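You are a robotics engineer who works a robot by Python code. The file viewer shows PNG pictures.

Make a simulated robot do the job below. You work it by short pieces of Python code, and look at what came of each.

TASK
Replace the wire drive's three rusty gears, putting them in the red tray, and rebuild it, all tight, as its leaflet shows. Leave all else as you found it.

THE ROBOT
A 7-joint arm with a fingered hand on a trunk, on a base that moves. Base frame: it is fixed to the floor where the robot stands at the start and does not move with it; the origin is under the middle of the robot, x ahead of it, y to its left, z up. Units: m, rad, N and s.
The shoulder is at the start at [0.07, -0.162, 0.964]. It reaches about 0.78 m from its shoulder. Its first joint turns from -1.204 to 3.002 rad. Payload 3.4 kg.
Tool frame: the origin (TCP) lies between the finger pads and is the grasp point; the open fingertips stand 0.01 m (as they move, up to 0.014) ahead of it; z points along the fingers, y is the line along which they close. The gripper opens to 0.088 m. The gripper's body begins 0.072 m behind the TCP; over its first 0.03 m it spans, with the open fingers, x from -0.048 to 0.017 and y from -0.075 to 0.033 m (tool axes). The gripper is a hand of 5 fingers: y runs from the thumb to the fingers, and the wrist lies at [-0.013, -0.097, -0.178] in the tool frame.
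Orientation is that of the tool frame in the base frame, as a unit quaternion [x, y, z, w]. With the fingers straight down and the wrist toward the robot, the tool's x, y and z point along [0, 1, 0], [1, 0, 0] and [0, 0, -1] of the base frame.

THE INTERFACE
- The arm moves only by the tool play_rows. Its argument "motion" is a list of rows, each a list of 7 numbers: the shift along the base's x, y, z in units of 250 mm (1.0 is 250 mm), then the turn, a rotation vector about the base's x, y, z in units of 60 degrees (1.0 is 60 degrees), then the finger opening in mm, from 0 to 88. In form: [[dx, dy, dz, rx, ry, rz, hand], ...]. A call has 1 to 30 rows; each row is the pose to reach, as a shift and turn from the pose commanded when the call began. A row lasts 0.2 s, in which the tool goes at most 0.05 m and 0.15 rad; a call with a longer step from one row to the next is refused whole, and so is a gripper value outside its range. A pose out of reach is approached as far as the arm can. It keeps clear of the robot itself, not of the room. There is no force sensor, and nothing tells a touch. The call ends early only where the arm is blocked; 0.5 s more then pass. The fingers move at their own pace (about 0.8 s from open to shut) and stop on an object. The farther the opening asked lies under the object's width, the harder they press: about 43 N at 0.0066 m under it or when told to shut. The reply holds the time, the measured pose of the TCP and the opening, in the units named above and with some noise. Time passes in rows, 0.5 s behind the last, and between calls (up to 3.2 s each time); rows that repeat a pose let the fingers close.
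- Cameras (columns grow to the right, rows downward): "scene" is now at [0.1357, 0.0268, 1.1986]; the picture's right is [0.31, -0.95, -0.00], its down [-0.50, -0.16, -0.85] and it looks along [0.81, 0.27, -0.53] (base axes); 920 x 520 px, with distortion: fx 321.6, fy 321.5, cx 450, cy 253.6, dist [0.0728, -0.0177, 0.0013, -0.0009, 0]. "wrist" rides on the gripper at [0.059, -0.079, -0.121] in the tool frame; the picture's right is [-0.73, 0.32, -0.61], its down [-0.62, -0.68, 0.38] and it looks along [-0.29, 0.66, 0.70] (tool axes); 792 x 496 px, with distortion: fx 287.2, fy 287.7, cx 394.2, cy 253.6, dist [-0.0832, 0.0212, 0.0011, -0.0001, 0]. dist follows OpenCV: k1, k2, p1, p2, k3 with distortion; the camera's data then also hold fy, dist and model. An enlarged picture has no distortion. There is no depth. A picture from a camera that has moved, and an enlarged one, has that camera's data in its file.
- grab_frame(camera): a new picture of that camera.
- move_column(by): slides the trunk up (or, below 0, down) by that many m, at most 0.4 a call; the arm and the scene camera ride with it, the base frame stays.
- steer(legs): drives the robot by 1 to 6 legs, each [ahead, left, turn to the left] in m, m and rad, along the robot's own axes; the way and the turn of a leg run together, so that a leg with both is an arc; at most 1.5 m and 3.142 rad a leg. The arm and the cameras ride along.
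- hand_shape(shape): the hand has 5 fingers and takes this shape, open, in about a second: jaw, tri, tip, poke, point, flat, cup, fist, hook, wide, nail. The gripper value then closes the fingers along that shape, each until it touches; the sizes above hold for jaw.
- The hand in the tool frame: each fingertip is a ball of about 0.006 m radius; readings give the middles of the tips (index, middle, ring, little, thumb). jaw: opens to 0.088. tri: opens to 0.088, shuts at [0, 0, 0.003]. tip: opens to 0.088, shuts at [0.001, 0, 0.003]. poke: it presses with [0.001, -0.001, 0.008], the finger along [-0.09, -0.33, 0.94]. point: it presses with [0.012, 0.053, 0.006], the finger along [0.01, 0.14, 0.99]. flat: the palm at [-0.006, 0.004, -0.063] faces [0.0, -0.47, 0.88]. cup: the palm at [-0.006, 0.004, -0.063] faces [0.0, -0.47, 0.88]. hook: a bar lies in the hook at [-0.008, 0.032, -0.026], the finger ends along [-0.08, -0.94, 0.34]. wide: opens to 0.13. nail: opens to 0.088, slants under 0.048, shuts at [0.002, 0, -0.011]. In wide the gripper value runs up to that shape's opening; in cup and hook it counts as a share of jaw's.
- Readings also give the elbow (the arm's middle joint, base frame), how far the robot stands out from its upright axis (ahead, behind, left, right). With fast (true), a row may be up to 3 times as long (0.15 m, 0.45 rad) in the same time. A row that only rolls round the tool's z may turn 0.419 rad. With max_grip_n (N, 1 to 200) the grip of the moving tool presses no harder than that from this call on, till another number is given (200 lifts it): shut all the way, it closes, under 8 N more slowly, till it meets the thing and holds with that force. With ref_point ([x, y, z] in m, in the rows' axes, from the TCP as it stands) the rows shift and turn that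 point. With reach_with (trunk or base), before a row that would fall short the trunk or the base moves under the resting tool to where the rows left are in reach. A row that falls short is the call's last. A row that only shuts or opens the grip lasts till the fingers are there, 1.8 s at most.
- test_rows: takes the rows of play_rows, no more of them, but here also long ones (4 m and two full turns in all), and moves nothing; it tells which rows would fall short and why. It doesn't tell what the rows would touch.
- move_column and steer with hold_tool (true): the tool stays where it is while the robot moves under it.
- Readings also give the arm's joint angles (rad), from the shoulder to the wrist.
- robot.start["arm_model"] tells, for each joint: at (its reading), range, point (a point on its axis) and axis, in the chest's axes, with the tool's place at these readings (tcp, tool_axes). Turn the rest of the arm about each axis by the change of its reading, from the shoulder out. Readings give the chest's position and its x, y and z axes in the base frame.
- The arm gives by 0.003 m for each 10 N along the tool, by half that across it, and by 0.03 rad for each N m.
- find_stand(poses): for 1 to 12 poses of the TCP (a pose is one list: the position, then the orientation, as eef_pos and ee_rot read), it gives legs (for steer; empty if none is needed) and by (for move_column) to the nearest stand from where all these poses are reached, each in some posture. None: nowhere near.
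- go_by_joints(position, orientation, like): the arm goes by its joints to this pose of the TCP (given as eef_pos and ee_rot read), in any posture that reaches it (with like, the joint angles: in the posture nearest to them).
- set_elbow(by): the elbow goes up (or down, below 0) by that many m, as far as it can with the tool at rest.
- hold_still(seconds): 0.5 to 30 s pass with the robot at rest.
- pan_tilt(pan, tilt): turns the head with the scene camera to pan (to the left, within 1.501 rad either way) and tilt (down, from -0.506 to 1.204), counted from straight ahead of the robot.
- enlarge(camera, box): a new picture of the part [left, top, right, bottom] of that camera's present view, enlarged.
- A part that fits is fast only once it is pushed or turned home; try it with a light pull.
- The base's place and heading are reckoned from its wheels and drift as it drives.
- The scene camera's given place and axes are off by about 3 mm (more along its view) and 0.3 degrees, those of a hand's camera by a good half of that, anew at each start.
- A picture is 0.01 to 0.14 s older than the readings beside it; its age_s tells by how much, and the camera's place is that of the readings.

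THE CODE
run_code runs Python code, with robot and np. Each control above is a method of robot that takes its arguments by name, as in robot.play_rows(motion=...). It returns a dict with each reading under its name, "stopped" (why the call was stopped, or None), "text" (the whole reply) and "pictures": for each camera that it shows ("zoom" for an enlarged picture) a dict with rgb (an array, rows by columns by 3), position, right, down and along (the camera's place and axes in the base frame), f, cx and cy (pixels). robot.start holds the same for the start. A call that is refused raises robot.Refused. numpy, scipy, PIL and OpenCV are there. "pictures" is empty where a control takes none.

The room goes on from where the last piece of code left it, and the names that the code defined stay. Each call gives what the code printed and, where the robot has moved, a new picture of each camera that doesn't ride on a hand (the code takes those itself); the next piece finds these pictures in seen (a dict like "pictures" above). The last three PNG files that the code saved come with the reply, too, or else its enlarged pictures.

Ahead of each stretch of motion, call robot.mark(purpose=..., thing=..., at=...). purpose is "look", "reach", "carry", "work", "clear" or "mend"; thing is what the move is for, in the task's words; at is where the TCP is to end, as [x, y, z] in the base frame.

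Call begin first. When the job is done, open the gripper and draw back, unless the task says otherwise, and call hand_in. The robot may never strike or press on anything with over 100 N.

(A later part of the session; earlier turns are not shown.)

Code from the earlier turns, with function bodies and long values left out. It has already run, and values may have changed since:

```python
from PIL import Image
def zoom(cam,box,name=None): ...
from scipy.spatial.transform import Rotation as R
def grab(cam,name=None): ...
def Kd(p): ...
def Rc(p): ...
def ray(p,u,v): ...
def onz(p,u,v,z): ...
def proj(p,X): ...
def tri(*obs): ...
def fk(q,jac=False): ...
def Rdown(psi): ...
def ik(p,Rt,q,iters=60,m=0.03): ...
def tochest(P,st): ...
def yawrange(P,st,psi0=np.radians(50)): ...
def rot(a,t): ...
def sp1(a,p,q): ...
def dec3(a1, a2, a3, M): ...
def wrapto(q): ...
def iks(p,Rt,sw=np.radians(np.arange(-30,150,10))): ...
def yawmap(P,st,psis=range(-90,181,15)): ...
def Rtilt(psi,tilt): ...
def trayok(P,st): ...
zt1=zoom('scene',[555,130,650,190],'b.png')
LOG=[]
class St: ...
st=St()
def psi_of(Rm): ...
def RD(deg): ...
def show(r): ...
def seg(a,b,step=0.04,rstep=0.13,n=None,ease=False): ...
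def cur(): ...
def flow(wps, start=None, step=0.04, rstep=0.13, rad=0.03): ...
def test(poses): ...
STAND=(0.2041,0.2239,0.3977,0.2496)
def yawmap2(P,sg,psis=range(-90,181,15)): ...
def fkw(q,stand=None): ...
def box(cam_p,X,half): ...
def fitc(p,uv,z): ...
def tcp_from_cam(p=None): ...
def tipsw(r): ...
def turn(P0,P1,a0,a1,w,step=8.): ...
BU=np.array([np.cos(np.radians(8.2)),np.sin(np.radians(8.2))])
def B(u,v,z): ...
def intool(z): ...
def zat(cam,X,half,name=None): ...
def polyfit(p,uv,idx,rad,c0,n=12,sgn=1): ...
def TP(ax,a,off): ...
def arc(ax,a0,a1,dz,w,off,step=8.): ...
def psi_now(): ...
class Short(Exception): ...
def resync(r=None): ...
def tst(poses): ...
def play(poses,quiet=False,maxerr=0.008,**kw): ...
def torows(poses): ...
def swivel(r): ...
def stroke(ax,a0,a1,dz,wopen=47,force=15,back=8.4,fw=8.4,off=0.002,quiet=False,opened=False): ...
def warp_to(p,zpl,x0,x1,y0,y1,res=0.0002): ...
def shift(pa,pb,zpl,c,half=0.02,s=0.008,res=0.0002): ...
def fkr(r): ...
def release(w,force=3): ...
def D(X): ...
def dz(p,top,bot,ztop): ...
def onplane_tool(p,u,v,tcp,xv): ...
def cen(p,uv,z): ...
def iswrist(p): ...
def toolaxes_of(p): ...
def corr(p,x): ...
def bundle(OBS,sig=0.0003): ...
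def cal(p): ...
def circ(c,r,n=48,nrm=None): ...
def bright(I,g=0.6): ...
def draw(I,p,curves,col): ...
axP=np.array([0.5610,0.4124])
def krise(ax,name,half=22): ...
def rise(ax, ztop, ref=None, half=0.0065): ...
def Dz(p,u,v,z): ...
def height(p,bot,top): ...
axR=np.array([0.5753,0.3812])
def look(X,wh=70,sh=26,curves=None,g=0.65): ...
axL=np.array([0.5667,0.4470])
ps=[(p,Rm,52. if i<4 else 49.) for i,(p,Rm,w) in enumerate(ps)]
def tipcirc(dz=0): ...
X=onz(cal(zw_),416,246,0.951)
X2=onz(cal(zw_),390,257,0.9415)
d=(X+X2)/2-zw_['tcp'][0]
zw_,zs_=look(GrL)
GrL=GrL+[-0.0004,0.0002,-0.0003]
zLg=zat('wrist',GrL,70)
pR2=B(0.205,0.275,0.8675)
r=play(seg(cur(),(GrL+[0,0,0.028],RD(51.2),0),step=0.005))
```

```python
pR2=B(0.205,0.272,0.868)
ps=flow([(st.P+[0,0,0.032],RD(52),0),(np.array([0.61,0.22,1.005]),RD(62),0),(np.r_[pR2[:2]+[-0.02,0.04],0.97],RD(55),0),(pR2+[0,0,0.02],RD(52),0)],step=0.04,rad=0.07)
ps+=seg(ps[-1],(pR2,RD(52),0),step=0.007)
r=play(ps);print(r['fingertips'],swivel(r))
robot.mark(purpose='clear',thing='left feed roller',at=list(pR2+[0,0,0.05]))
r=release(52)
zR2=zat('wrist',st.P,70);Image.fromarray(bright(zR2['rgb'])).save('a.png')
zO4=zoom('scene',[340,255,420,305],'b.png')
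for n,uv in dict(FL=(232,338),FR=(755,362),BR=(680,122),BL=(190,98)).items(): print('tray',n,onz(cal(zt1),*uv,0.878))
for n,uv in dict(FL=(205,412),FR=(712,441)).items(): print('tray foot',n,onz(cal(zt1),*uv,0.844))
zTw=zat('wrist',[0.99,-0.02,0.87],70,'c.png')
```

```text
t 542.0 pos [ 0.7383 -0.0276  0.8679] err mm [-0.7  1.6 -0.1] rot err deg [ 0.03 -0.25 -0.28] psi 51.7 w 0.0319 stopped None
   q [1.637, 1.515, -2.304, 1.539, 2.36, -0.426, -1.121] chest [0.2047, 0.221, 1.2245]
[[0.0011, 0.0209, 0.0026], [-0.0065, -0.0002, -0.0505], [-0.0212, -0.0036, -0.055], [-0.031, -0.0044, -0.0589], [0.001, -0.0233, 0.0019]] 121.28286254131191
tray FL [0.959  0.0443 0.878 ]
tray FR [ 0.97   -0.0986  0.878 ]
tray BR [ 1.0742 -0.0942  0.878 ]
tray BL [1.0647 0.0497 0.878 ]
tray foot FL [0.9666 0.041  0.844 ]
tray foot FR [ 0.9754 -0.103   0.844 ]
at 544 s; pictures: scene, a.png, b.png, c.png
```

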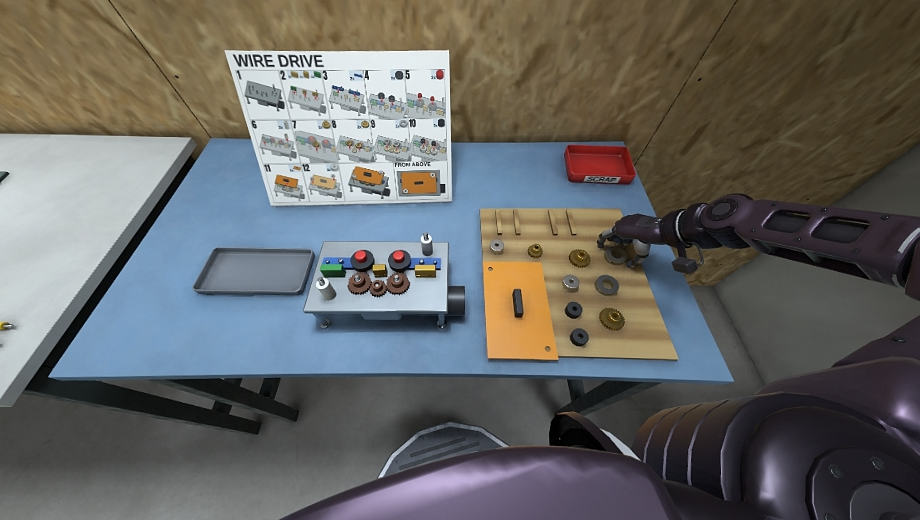

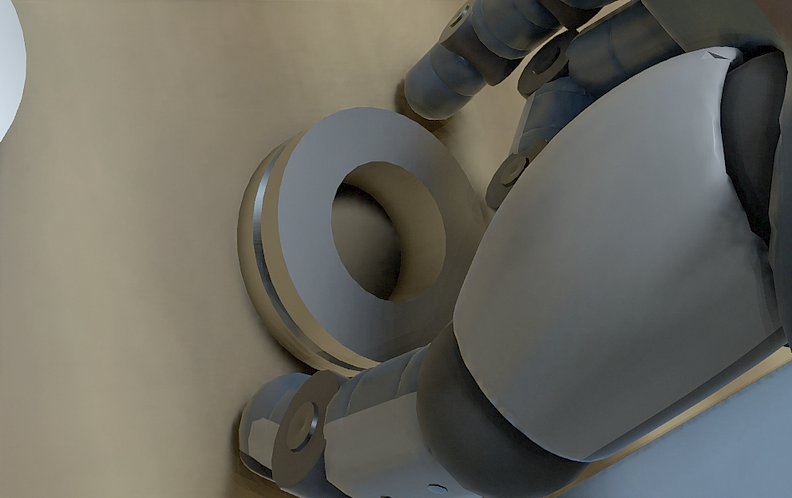

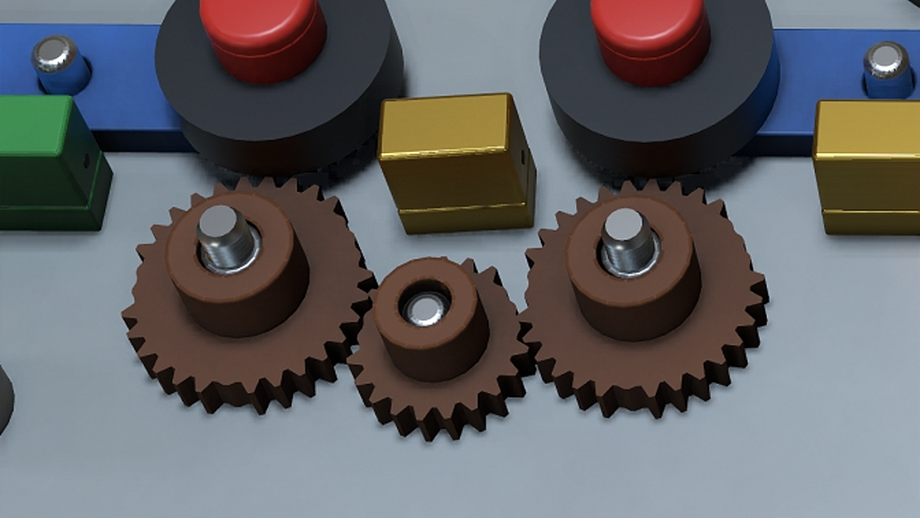

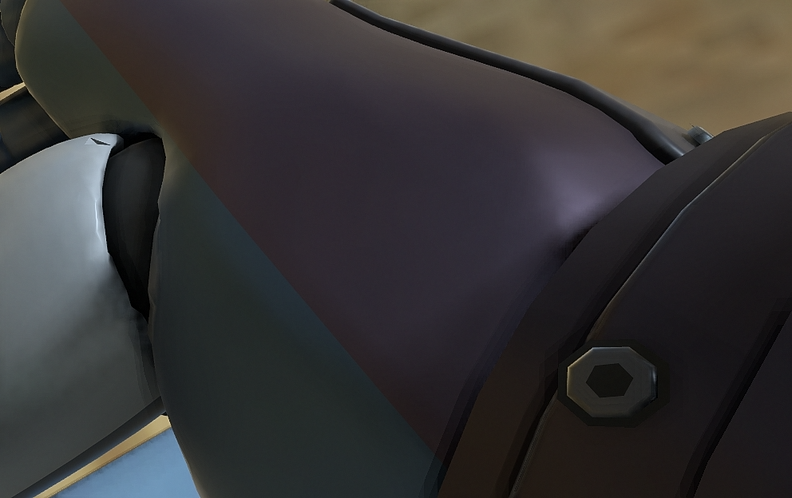

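```python
def best(P,Rm,tr,neg=True):
    stn=(STAND[0],STAND[1],STAND[2],tr);Rz=R.from_euler('z',-STAND[2]).as_matrix()
    o=[x for x in iks(tochest(P,stn),Rz@Rm,np.radians(np.arange(20,160,5))) if (x[2][5]<0 or not neg)]
    return max(o,key=lambda x:x[0]) if o else None
for tr in (0.2,0.15,0.10,0.05):
    print('trunk',tr)
    for y in (0.018,-0.025,-0.065):
        s=''
        for tl in (5,10,15,20,25,30):
            b=best((1.012,y,0.872),Rtilt(np.radians(-8),np.radians(tl)),tr);s+=' %d:'%tl+('-' if b is None else '%.2f(q4 %.2f sw%d)'%(b[0],b[2][3],b[1]))
        print('  ',y,s)
    for n,P in (('gR',np.r_[axR,0.941]),('gL',np.r_[axL,0.941]),('pin',np.r_[axP,0.941]),('newN',(0.594,-0.004,0.876)),('newP',(0.727,0.131,0.876))):
        print('  ',n,[(a,(lambda b:None if b is None else round(float(b[0]),2))(best(P,RD(a),tr))) for a in (20,35,50,70,90,110,130)])
```

```text
trunk 0.2
   0.018  5:- 10:- 15:0.48(q4 0.51 sw20) 20:0.63(q4 0.66 sw20) 25:0.72(q4 0.76 sw20) 30:0.78(q4 0.81 sw20)
   -0.025  5:- 10:- 15:- 20:0.50(q4 0.53 sw20) 25:0.62(q4 0.65 sw20) 30:0.68(q4 0.72 sw20)
   -0.065  5:- 10:- 15:- 20:- 25:0.42(q4 0.45 sw20) 30:0.52(q4 0.56 sw20)
   gR [(20, 0.2), (35, 0.17), (50, 0.17), (70, 0.23), (90, 0.34), (110, 0.48), (130, 0.61)]
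   gL [(20, 0.3), (35, 0.35), (50, 0.36), (70, 0.4), (90, 0.49), (110, 0.63), (130, 0.62)]
   pin [(20, 0.28), (35, 0.24), (50, 0.23), (70, 0.27), (90, 0.37), (110, 0.51), (130, 0.64)]
   newN [(20, 0.09), (35, 0.18), (50, 0.28), (70, 0.41), (90, 0.52), (110, 0.44), (130, 0.36)]
   newP [(20, 0.39), (35, 0.45), (50, 0.54), (70, 0.69), (90, 0.59), (110, 0.39), (130, 0.22)]
trunk 0.15
   0.018  5:- 10:0.46(q4 0.50 sw20) 15:0.66(q4 0.70 sw59) 20:0.79(q4 0.82 sw80) 25:0.87(q4 0.91 sw95) 30:0.90(q4 0.97 sw100)
   -0.025  5:- 10:- 15:0.54(q4 0.58 sw20) 20:0.69(q4 0.73 sw35) 25:0.79(q4 0.83 sw50) 30:0.86(q4 0.89 sw45)
   -0.065  5:- 10:- 15:- 20:0.54(q4 0.57 sw20) 25:0.66(q4 0.70 sw20) 30:0.74(q4 0.78 sw20)
   gR [(20, 0.19), (35, 0.16), (50, 0.16), (70, 0.22), (90, 0.32), (110, 0.46), (130, 0.57)]
   gL [(20, 0.35), (35, 0.36), (50, 0.35), (70, 0.38), (90, 0.48), (110, 0.62), (130, 0.57)]
   pin [(20, 0.27), (35, 0.22), (50, 0.22), (70, 0.26), (90, 0.36), (110, 0.5), (130, 0.6)]
   newN [(20, 0.02), (35, 0.12), (50, 0.22), (70, 0.35), (90, 0.47), (110, 0.37), (130, 0.29)]
   newP [(20, 0.33), (35, 0.4), (50, 0.49), (70, 0.64), (90, 0.48), (110, 0.34), (130, 0.17)]
trunk 0.1
   0.018  5:- 10:0.57(q4 0.60 sw75) 15:0.75(q4 0.78 sw100) 20:0.81(q4 0.91 sw100) 25:0.83(q4 1.00 sw100) 30:0.84(q4 1.06 sw100)
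   -0.025  5:- 10:0.40(q4 0.43 sw20) 15:0.64(q4 0.68 sw70) 20:0.79(q4 0.82 sw85) 25:0.89(q4 0.92 sw95) 30:0.92(q4 0.99 sw95)
   -0.065  5:- 10:- 15:0.46(q4 0.50 sw20) 20:0.66(q4 0.69 sw45) 25:0.78(q4 0.81 sw59) 30:0.86(q4 0.89 sw59)
   gR [(20, 0.21), (35, 0.18), (50, 0.18), (70, 0.24), (90, 0.34), (110, 0.48), (130, 0.47)]
   gL [(20, 0.4), (35, 0.38), (50, 0.37), (70, 0.4), (90, 0.5), (110, 0.64), (130, 0.49)]
   pin [(20, 0.29), (35, 0.24), (50, 0.24), (70, 0.28), (90, 0.38), (110, 0.51), (130, 0.5)]
   newN [(20, None), (35, 0.09), (50, 0.19), (70, 0.33), (90, 0.43), (110, 0.3), (130, 0.2)]
   newP [(20, 0.3), (35, 0.37), (50, 0.47), (70, 0.57), (90, 0.42), (110, 0.24), (130, 0.13)]
trunk 0.05
   0.018  5:- 10:0.58(q4 0.62 sw95) 15:0.70(q4 0.81 sw100) 20:0.75(q4 0.94 sw100) 25:0.76(q4 1.03 sw100) 30:0.77(q4 1.11 sw100)
   -0.025  5:- 10:0.42(q4 0.45 sw29) 15:0.67(q4 0.71 sw90) 20:0.78(q4 0.86 sw95) 25:0.83(q4 0.96 sw95) 30:0.86(q4 1.05 sw95)
   -0.065  5:- 10:- 15:0.50(q4 0.54 sw35) 20:0.70(q4 0.73 sw75) 25:0.83(q4 0.86 sw85) 30:0.92(q4 0.95 sw90)
   gR [(20, 0.27), (35, 0.23), (50, 0.24), (70, 0.29), (90, 0.4), (110, 0.53), (130, 0.38)]
   gL [(20, 0.4), (35, 0.43), (50, 0.42), (70, 0.45), (90, 0.55), (110, 0.6), (130, 0.41)]
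   pin [(20, 0.34), (35, 0.3), (50, 0.29), (70, 0.33), (90, 0.43), (110, 0.56), (130, 0.4)]
   newN [(20, 0.01), (35, 0.1), (50, 0.2), (70, 0.34), (90, 0.33), (110, 0.21), (130, 0.1)]
   newP [(20, 0.31), (35, 0.38), (50, 0.48), (70, 0.63), (90, 0.43), (110, 0.23), (130, 0.04)]
at 544 s; pictures: none, as the robot has not moved
```

```python
Gg=np.r_[axR,0.9405]
robot.mark(purpose='reach',thing='right rusty gear',at=list(Gg))
ps=flow([(st.P+[0,0,0.07],RD(55),52),(np.array([0.62,0.20,1.005]),RD(78),42),(np.r_[axR,0.995],RD(88),36)],step=0.04,rad=0.05)
r=play(ps);print(tcp_from_cam()[0])
r=robot.move_column(by=-0.15,hold_tool=True);st.last=r;show(r);print(r['text'].split('\n')[-6:],tcp_from_cam()[0],swivel(r),r['elbow'])
```

```text
t 547.3 pos [0.5761 0.3825 0.9952] err mm [0.8 1.3 0.2] rot err deg [-0.23  0.12 -0.29] psi 87.7 w 0.0361 stopped None
   q [1.59, 0.71, -1.803, 2.182, 1.162, -0.792, 0.49] chest [0.2059, 0.2239, 1.2292]
[0.5773 0.3837 0.9963]
t 550.0 pos [0.5772 0.383  0.9971] err mm [1.9 1.8 2.1] rot err deg [-0.12 -0.11 -0.41] psi 87.6 w 0.037 stopped None
   q [1.906, 0.719, -1.611, 2.142, 1.67, -0.974, 0.351] chest [0.2062, 0.2245, 1.0814]
['trunk travel left (down, up): [-0.565, 0.375]', 'robot x, y, heading: [0.2063, 0.2292, 0.396]', 'stands out: [0.46, 0.261, 0.261, 0.406]', 'chest position: [0.2062, 0.2245, 1.0814]', 'chest axes: [[0.922, 0.3872, -0.0008], [-0.3872, 0.922, 0.0015], [0.0013, -0.0011, 1.0]]', 'head pan, tilt: [-0.25, 0.979]'] [0.5761 0.3837 0.9961] 95.75110187468653 [0.6218, 0.027, 1.1596]
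at 550 s; pictures: scene
```

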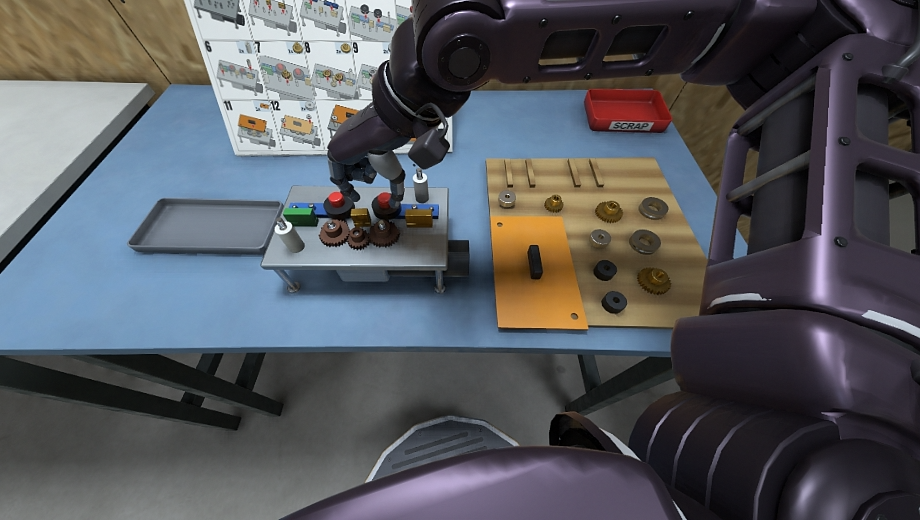

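```python
zO5=zat('scene',np.r_[axP,0.94],30,'c.png')
zB5=zoom('scene',[480,150,700,330])
zT5=zoom('scene',[575,80,680,140])
r=play(seg(cur(),(np.r_[axR+[-0.0005,-0.0012],0.962],RD(88),36),step=0.015));print(r['fingertips'])
zw_,zs_=look(np.r_[axR,0.948],70,32,[circ(np.r_[axR,0.9415],0.0102),circ(np.r_[axR,0.951],0.003)]+tipcirc(0.9415));print(zw_['tcp'][0])
```

```text
t 551.0 pos [0.5756 0.38   0.9608] err mm [ 0.8  0.  -1.2] rot err deg [-0.11  0.   -0.41] psi 87.6 w 0.037 stopped None
   q [1.834, 0.73, -1.655, 2.183, 1.552, -0.927, 0.391] chest [0.2064, 0.2245, 1.0818]
[[0.0, 0.0243, 0.0036], [-0.0075, -0.0037, -0.04], [-0.0205, -0.0061, -0.0469], [-0.0297, -0.007, -0.0525], [-0.0001, -0.0245, 0.0024]]
[0.5759 0.3806 0.9619]
at 551 s; pictures: scene, c.png, a.png, b.png
```

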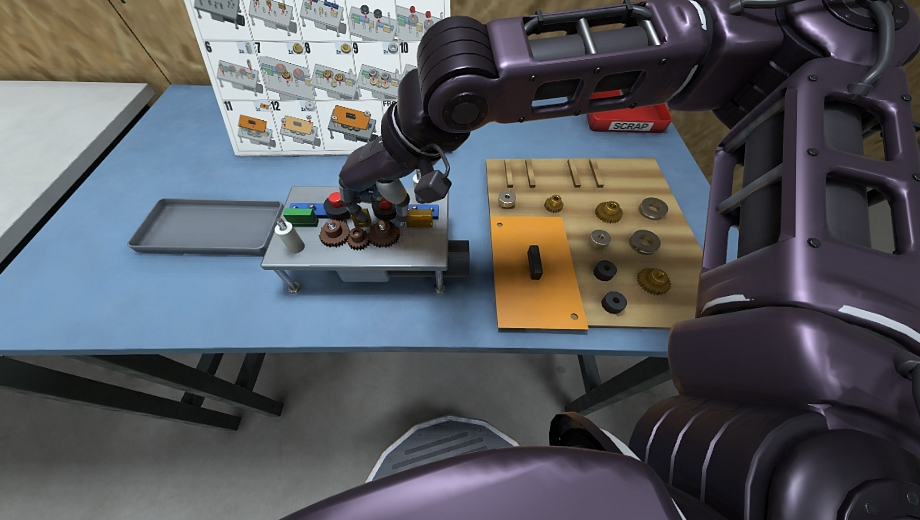

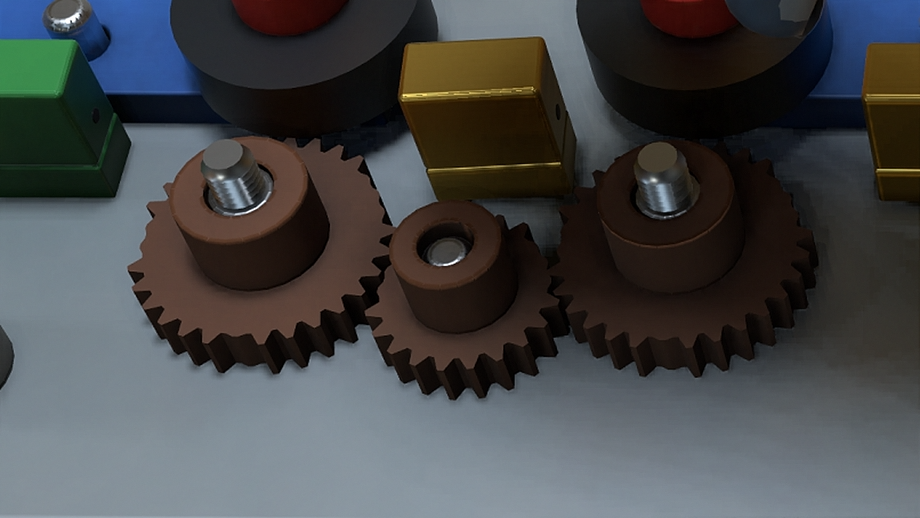

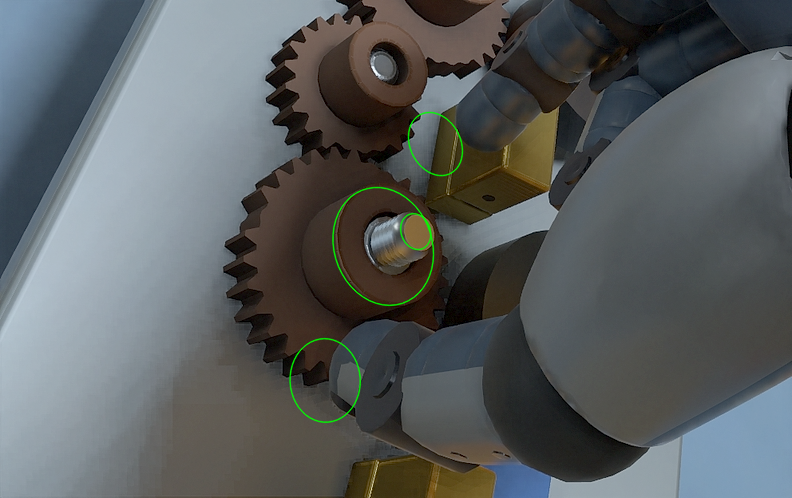

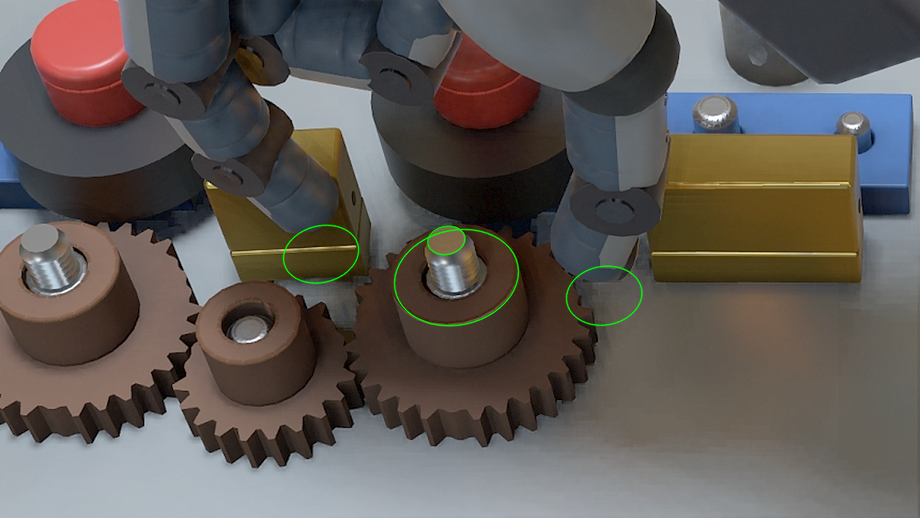

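```python
Gg=np.r_[axR+[-0.0008,-0.0008],0.9402]
r=play(seg(cur(),(Gg,RD(88),33),step=0.006)+[(Gg,RD(88),0)],max_grip_n=16);print(r['fingertips'])
zGg=zat('wrist',Gg,70);Image.fromarray(bright(zGg['rgb'])).save('c.png');print(zGg['tcp'][0])
robot.mark(purpose='carry',thing='right rusty gear',at=[1.012,0.016,0.872])
r=play(seg(cur(),(Gg+[0,0,0.015],RD(88),0),step=0.004),maxerr=0.02);print(r['fingertips'])
zGu,zGus=look(st.P,70,32)
```

```text
t 553.0 pos [0.5745 0.381  0.9422] err mm [0.  0.6 2. ] rot err deg [ 0.    0.   -0.29] psi 87.7 w 0.0232 stopped None
   q [1.789, 0.731, -1.677, 2.197, 1.48, -0.904, 0.414] chest [0.2059, 0.2244, 1.0818]
[[-0.0002, 0.0192, 0.0033], [-0.0072, -0.003, -0.0394], [-0.0205, -0.0061, -0.0469], [-0.0297, -0.007, -0.0525], [0.0, -0.0165, 0.0032]]
[0.576  0.3807 0.9419]
t 554.3 pos [0.5763 0.3809 0.9551] err mm [ 1.8  0.5 -0.1] rot err deg [-0.23  0.   -0.29] psi 87.7 w 0.0178 stopped None
   q [1.813, 0.731, -1.655, 2.189, 1.529, -0.925, 0.396] chest [0.2062, 0.2245, 1.0818]
[[0.0013, 0.0129, 0.0038], [-0.0064, -0.0021, -0.0487], [-0.0213, -0.0047, -0.0544], [-0.03, -0.006, -0.0588], [0.0005, -0.0132, 0.0025]]
at 554 s; pictures: scene, c.png, a.png, b.png
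```

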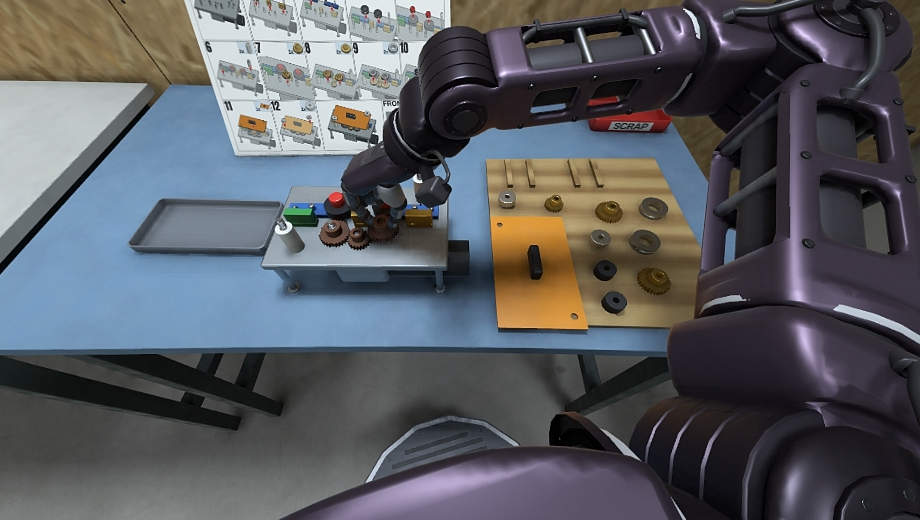

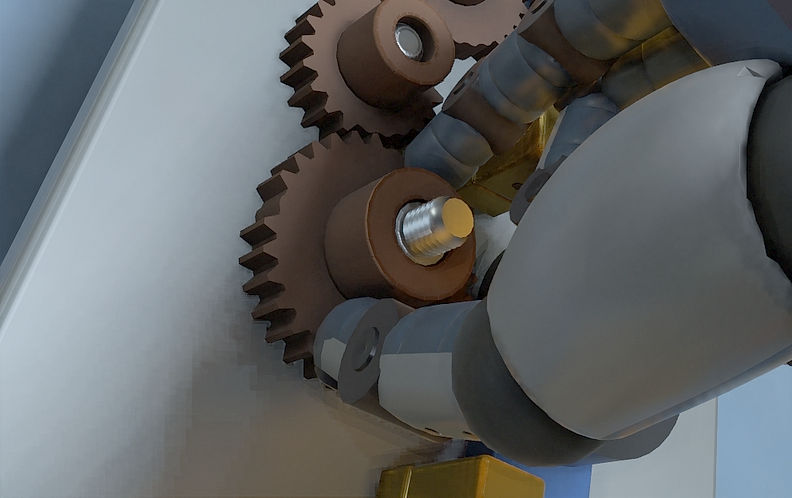

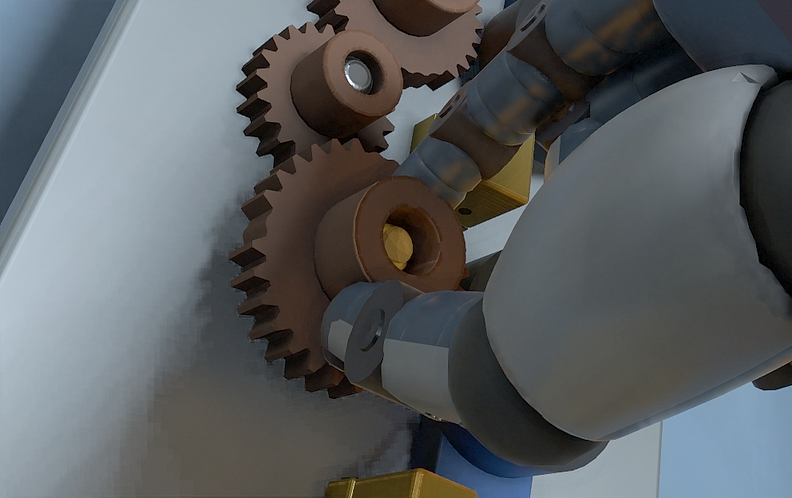

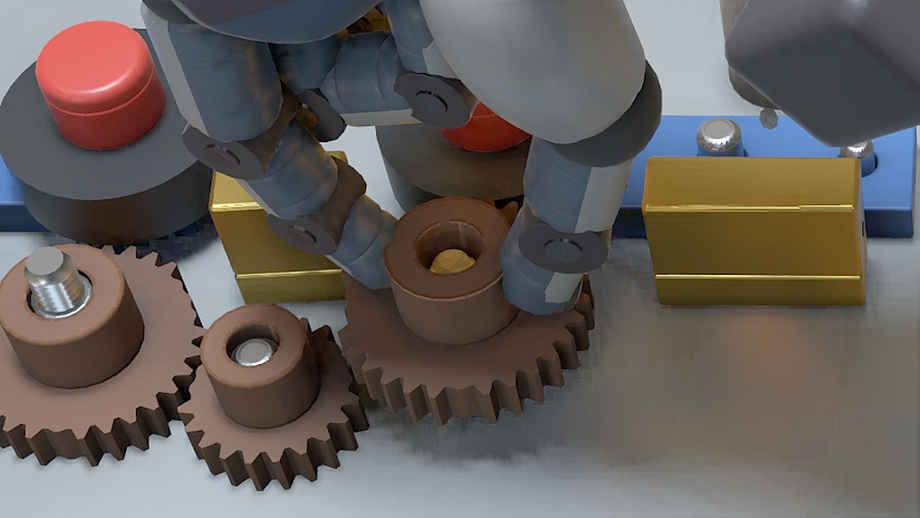

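```python
def RT(psi,tl): return Rtilt(np.radians(psi),np.radians(tl))
pT1=np.array([1.010,0.016,0.8725])
ps=seg(cur(),(Gg+[0,0,0.04],RD(88),0),step=0.009)
ps+=flow([(Gg+[0,0,0.08],RD(85),0),(np.array([0.72,0.20,1.03]),RT(45,4),0),(pT1+[-0.015,0.01,0.09],RT(-5,15),0),(pT1+[0,0,0.022],RT(-8,15),0)],start=ps[-1],step=0.04,rad=0.06)
print(len(ps),tst(ps+[(pT1,RT(-8,15),0)]))
r=play(ps);print(r['fingertips'],swivel(r))
zw_,zs_=look(st.P+[0,0,-0.01],120,34)
```

```text
20 (True, 'every row is in reach')
t 559.7 pos [1.0133 0.0171 0.8972] err mm [3.3 1.1 2.7] rot err deg [-0.05  0.34 -0.11] psi -8.1 w 0.0179 stopped None
   q [1.574, 0.901, -1.749, 0.805, 1.131, -0.668, 0.737] chest [0.2052, 0.2233, 1.0785]
[[0.0039, 0.0122, 0.0031], [-0.0064, -0.0021, -0.0487], [-0.0207, -0.0047, -0.0552], [-0.0315, -0.0055, -0.0586], [-0.0016, -0.0125, 0.002]] 99.45947800957079
at 560 s; pictures: scene, a.png, b.png
```

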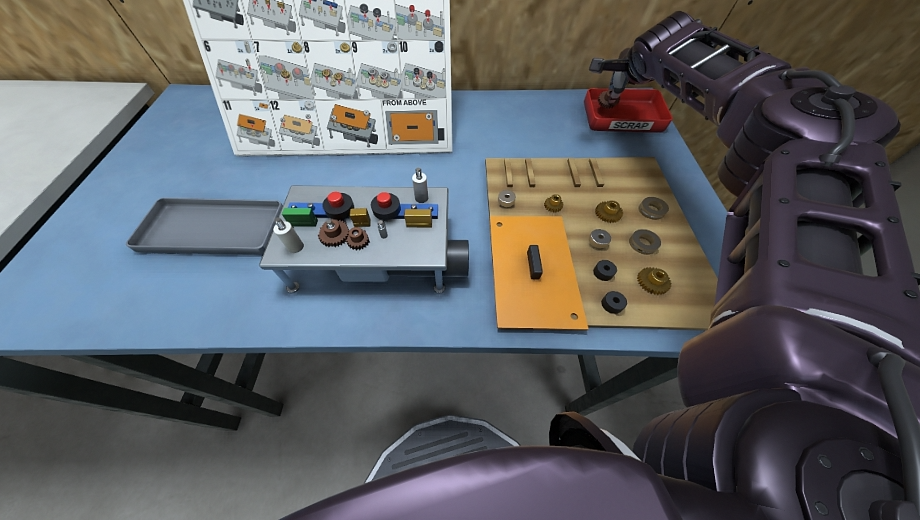

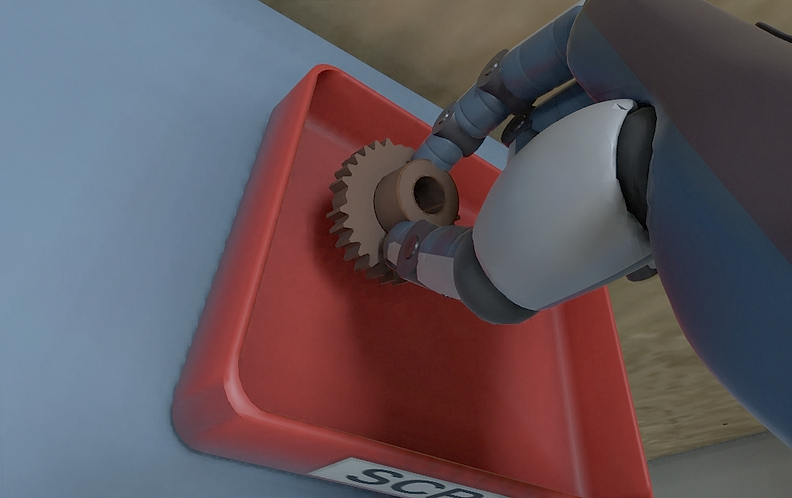

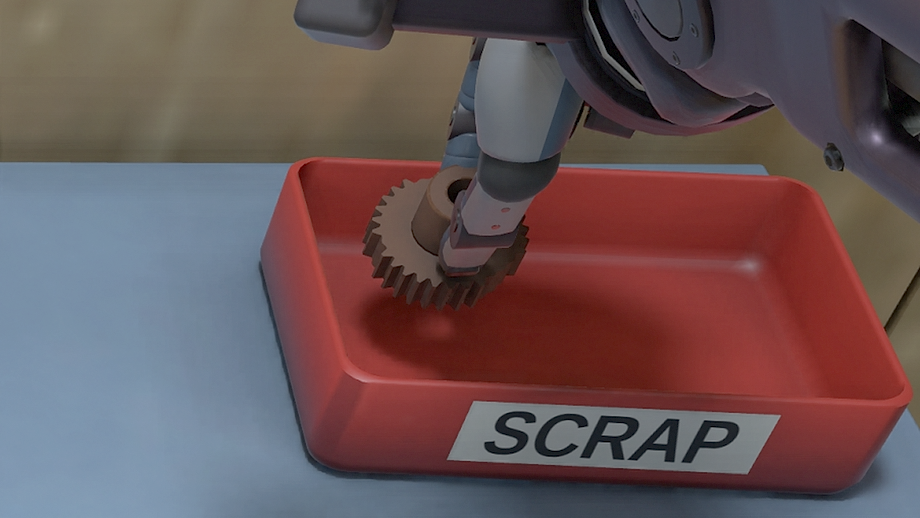

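```python
pT1=np.array([1.008,0.012,0.8725])
r=play(seg(cur(),(pT1,RT(-8,15),0),step=0.007));print(r['fingertips'])
robot.mark(purpose='clear',thing='right rusty gear',at=list(pT1+[0,0,0.06]))
r=release(32)
z=zat('wrist',st.P+[0,0,-0.01],120);Image.fromarray(bright(z['rgb'])).save('c.png')
GgL=np.r_[0.5667,0.4455,0.9402]
robot.mark(purpose='reach',thing='left rusty gear',at=list(GgL))
ps=flow([(pT1+[-0.008,0,0.08],RT(-6,15),33),(np.array([0.74,0.20,1.03]),RT(35,4),33),(np.r_[GgL[:2],1.015],RD(55),33),(np.r_[GgL[:2],0.962],RD(55),33)],step=0.04,rad=0.045)
r=play(ps);print(r['fingertips'],swivel(r))
zw_,zs_=look(np.r_[axL,0.948],70,32,[circ(np.r_[axL,0.9415],0.0102),circ(np.r_[axL,0.951],0.003)]+tipcirc(0.9415));print(zw_['tcp'][0])
```

```text
t 560.8 pos [1.0119 0.0118 0.8752] err mm [ 3.9 -0.2  2.7] rot err deg [ 0.17  0.08 -0.07] psi -8.1 w 0.0178 stopped None
   q [1.524, 0.908, -1.745, 0.803, 1.11, -0.623, 0.766] chest [0.2047, 0.2234, 1.0785]
[[0.0039, 0.0122, 0.0031], [-0.0064, -0.0021, -0.0487], [-0.0207, -0.0047, -0.0552], [-0.0315, -0.0055, -0.0586], [-0.0016, -0.0125, 0.002]]
t 567.2 pos [0.5674 0.445  0.9649] err mm [ 0.7 -0.5  2.9] rot err deg [-0.07  0.14 -0.38] psi 54.6 w 0.0339 stopped None
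   q [1.967, 0.4, -1.747, 2.138, 1.239, -1.138, 1.325] chest [0.2054, 0.2247, 1.0778]
[[0.0001, 0.0217, 0.003], [-0.0071, -0.0026, -0.0405], [-0.0213, -0.0061, -0.0472], [-0.0299, -0.0072, -0.0527], [0.0007, -0.0232, 0.002]] 107.5741910154392
[0.5678 0.4463 0.9643]
at 567 s; pictures: scene, c.png, a.png, b.png
```

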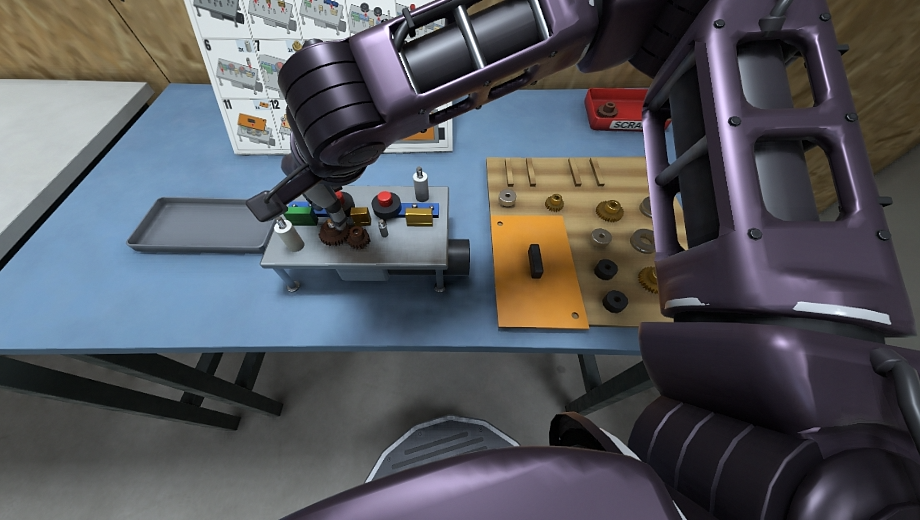

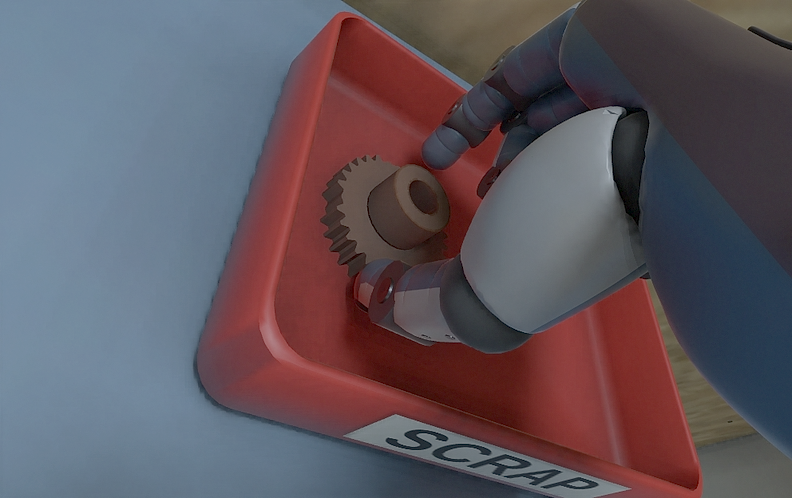

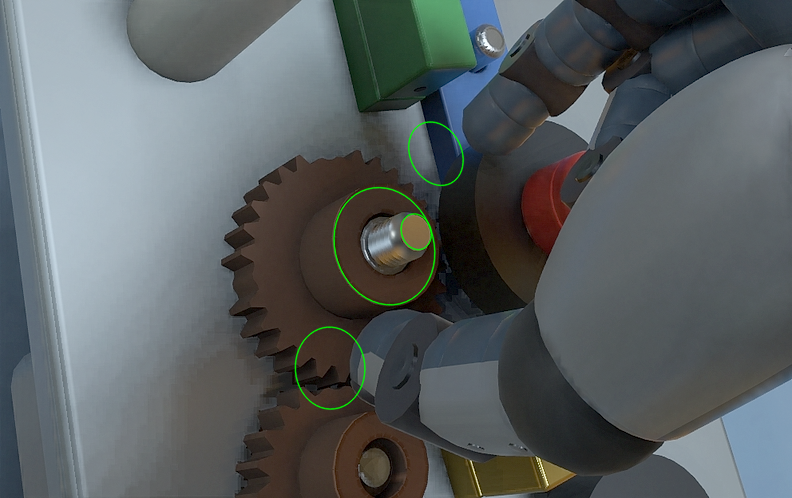

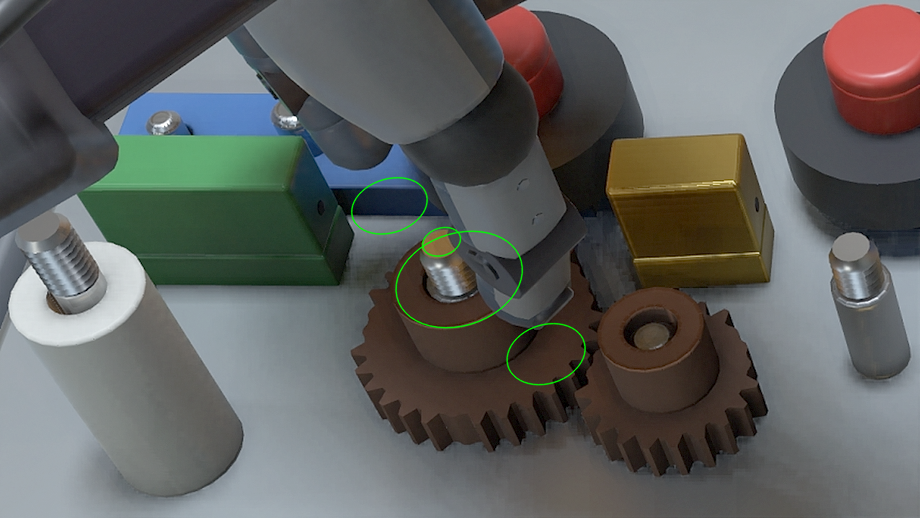

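```python
GgL=np.r_[0.5658,0.4462,0.9385]
r=play(seg(cur(),(GgL,RD(55),33),step=0.006)+[(GgL,RD(55),0)]*2,max_grip_n=10);print(r['fingertips'])
zGg2=zat('wrist',GgL,70);Image.fromarray(bright(zGg2['rgb'])).save('c.png');print(zGg2['tcp'][0])
robot.mark(purpose='carry',thing='left rusty gear',at=[1.01,-0.062,0.872])
r=play(seg(cur(),(GgL+[0,0,0.016],RD(55),0),step=0.004)+seg((GgL+[0,0,0.016],RD(55),0),(GgL+[0,0,0.04],RD(55),0),step=0.008),maxerr=0.02);print(r['fingertips'])
zGu2,zGus2=look(st.P+[0,0,-0.008],75,40)
```

```text
t 570.1 pos [0.567  0.4472 0.9428] err mm [1.2 1.  4.3] rot err deg [-0.07  0.14 -0.28] psi 54.7 w 0.021 stopped None
   q [1.916, 0.387, -1.775, 2.15, 1.159, -1.133, 1.363] chest [0.2055, 0.2247, 1.0778]
[[0.0004, 0.016, 0.003], [-0.0073, -0.0029, -0.046], [-0.0211, -0.0058, -0.0503], [-0.0303, -0.0067, -0.0551], [0.0004, -0.0197, 0.0031]]
[0.5664 0.4468 0.9411]
t 572.8 pos [0.5681 0.4463 0.9784] err mm [ 2.3  0.1 -0.1] rot err deg [-0.07  0.14 -0.28] psi 54.7 w 0.0001 stopped None
   q [1.981, 0.403, -1.714, 2.122, 1.283, -1.155, 1.292] chest [0.2057, 0.2247, 1.0778]
[[0.0019, 0.0034, 0.0029], [-0.0069, -0.0033, -0.0455], [-0.0211, -0.0058, -0.0503], [-0.0303, -0.0067, -0.0551], [-0.0013, -0.003, 0.0008]]
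at 573 s; pictures: scene, c.png, a.png, b.png
```

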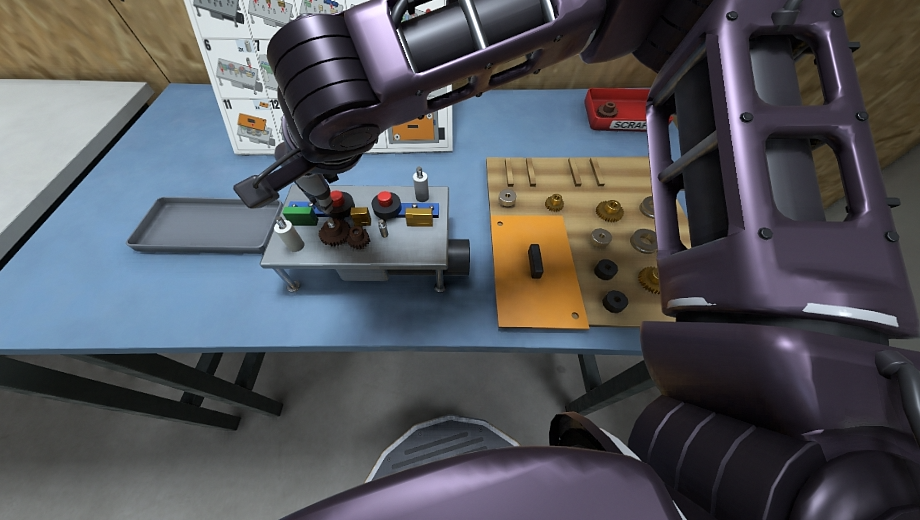

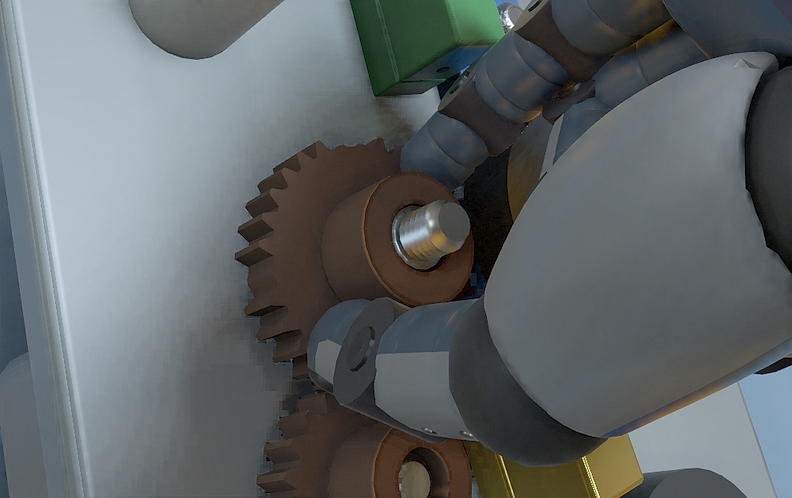

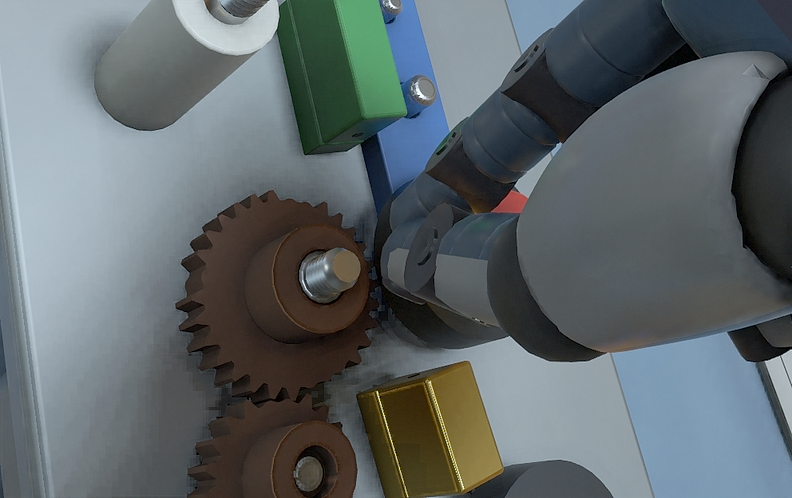

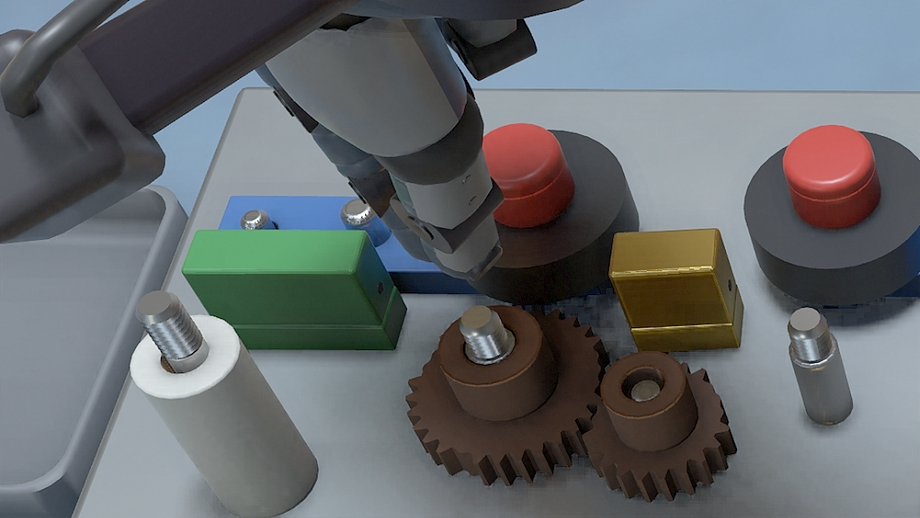

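```python
zq=zat('wrist',np.r_[axL+0.02*BU,0.935],40);Image.fromarray(bright(zq['rgb'],0.5)).save('a.png')
zq2=zat('scene',np.r_[axL+0.02*BU,0.935],22);Image.fromarray(bright(zq2['rgb'],0.5)).save('b.png')
print(LOG[-2][3]['time'],LOG[-3][3]['time'],LOG[-1][3]['time'])
```

```text
570.1 567.2 572.8
at 573 s; pictures: a.png, b.png
```

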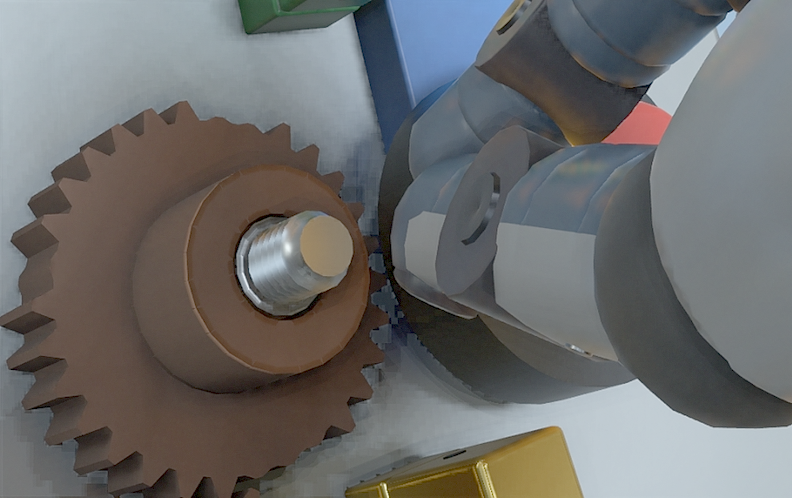

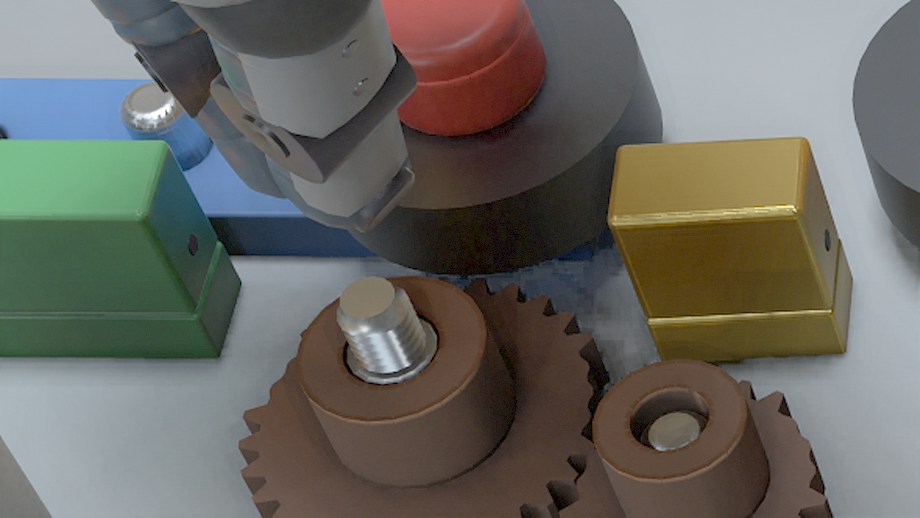

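```python
robot.mark(purpose='mend',thing='left rusty gear',at=list(GgL+[0,0,0.003]))
GgL=np.r_[0.5656,0.4460,0.9418]
r=play([(st.P,st.R,33)]+seg((st.P,st.R,33),(GgL,RD(55),33),step=0.009)+[(GgL,RD(55),0)],max_grip_n=12);print(r['fingertips'])
zGg2=zat('wrist',GgL,70);Image.fromarray(bright(zGg2['rgb'])).save('c.png');print(zGg2['tcp'][0])
def sep(r=None):
    t=np.array((r or st.last)['fingertips']);return round(float(np.linalg.norm(t[0]-t[4]))*1e3,1)
print(sep())
if sep()<31:
    robot.mark(purpose='carry',thing='left rusty gear',at=[1.01,-0.062,0.872])
    r=play(seg(cur(),(GgL+[0,0,0.016],RD(55),0),step=0.004)+seg((GgL+[0,0,0.016],RD(55),0),(GgL+[0,0,0.04],RD(55),0),step=0.008),maxerr=0.02);print(r['fingertips'])
zGu2,zGus2=look(st.P+[0,0,-0.008],75,40)
```

```text
t 576.8 pos [0.5671 0.4472 0.9436] err mm [1.5 1.2 1.8] rot err deg [-0.07  0.14 -0.28] psi 54.7 w 0.0194 stopped None
   q [1.918, 0.389, -1.775, 2.154, 1.161, -1.134, 1.365] chest [0.2056, 0.2247, 1.0779]
[[0.0011, 0.0125, 0.0033], [-0.0066, -0.0032, -0.0435], [-0.0212, -0.0065, -0.05], [-0.0291, -0.0069, -0.0549], [0.0, -0.0152, 0.0014]]
[0.5659 0.445  0.9418]
27.8
t 578.7 pos [0.5682 0.446  0.9827] err mm [2.6 0.  0.9] rot err deg [-0.07  0.14 -0.38] psi 54.6 w 0.015 stopped None
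   q [2.007, 0.403, -1.724, 2.122, 1.302, -1.143, 1.293] chest [0.2056, 0.2249, 1.0773]
[[0.0018, 0.0136, 0.0037], [-0.0065, -0.0019, -0.0494], [-0.0213, -0.0045, -0.0549], [-0.0306, -0.0052, -0.0588], [-0.0006, -0.0136, 0.0017]]
at 579 s; pictures: scene, c.png, a.png, b.png
```

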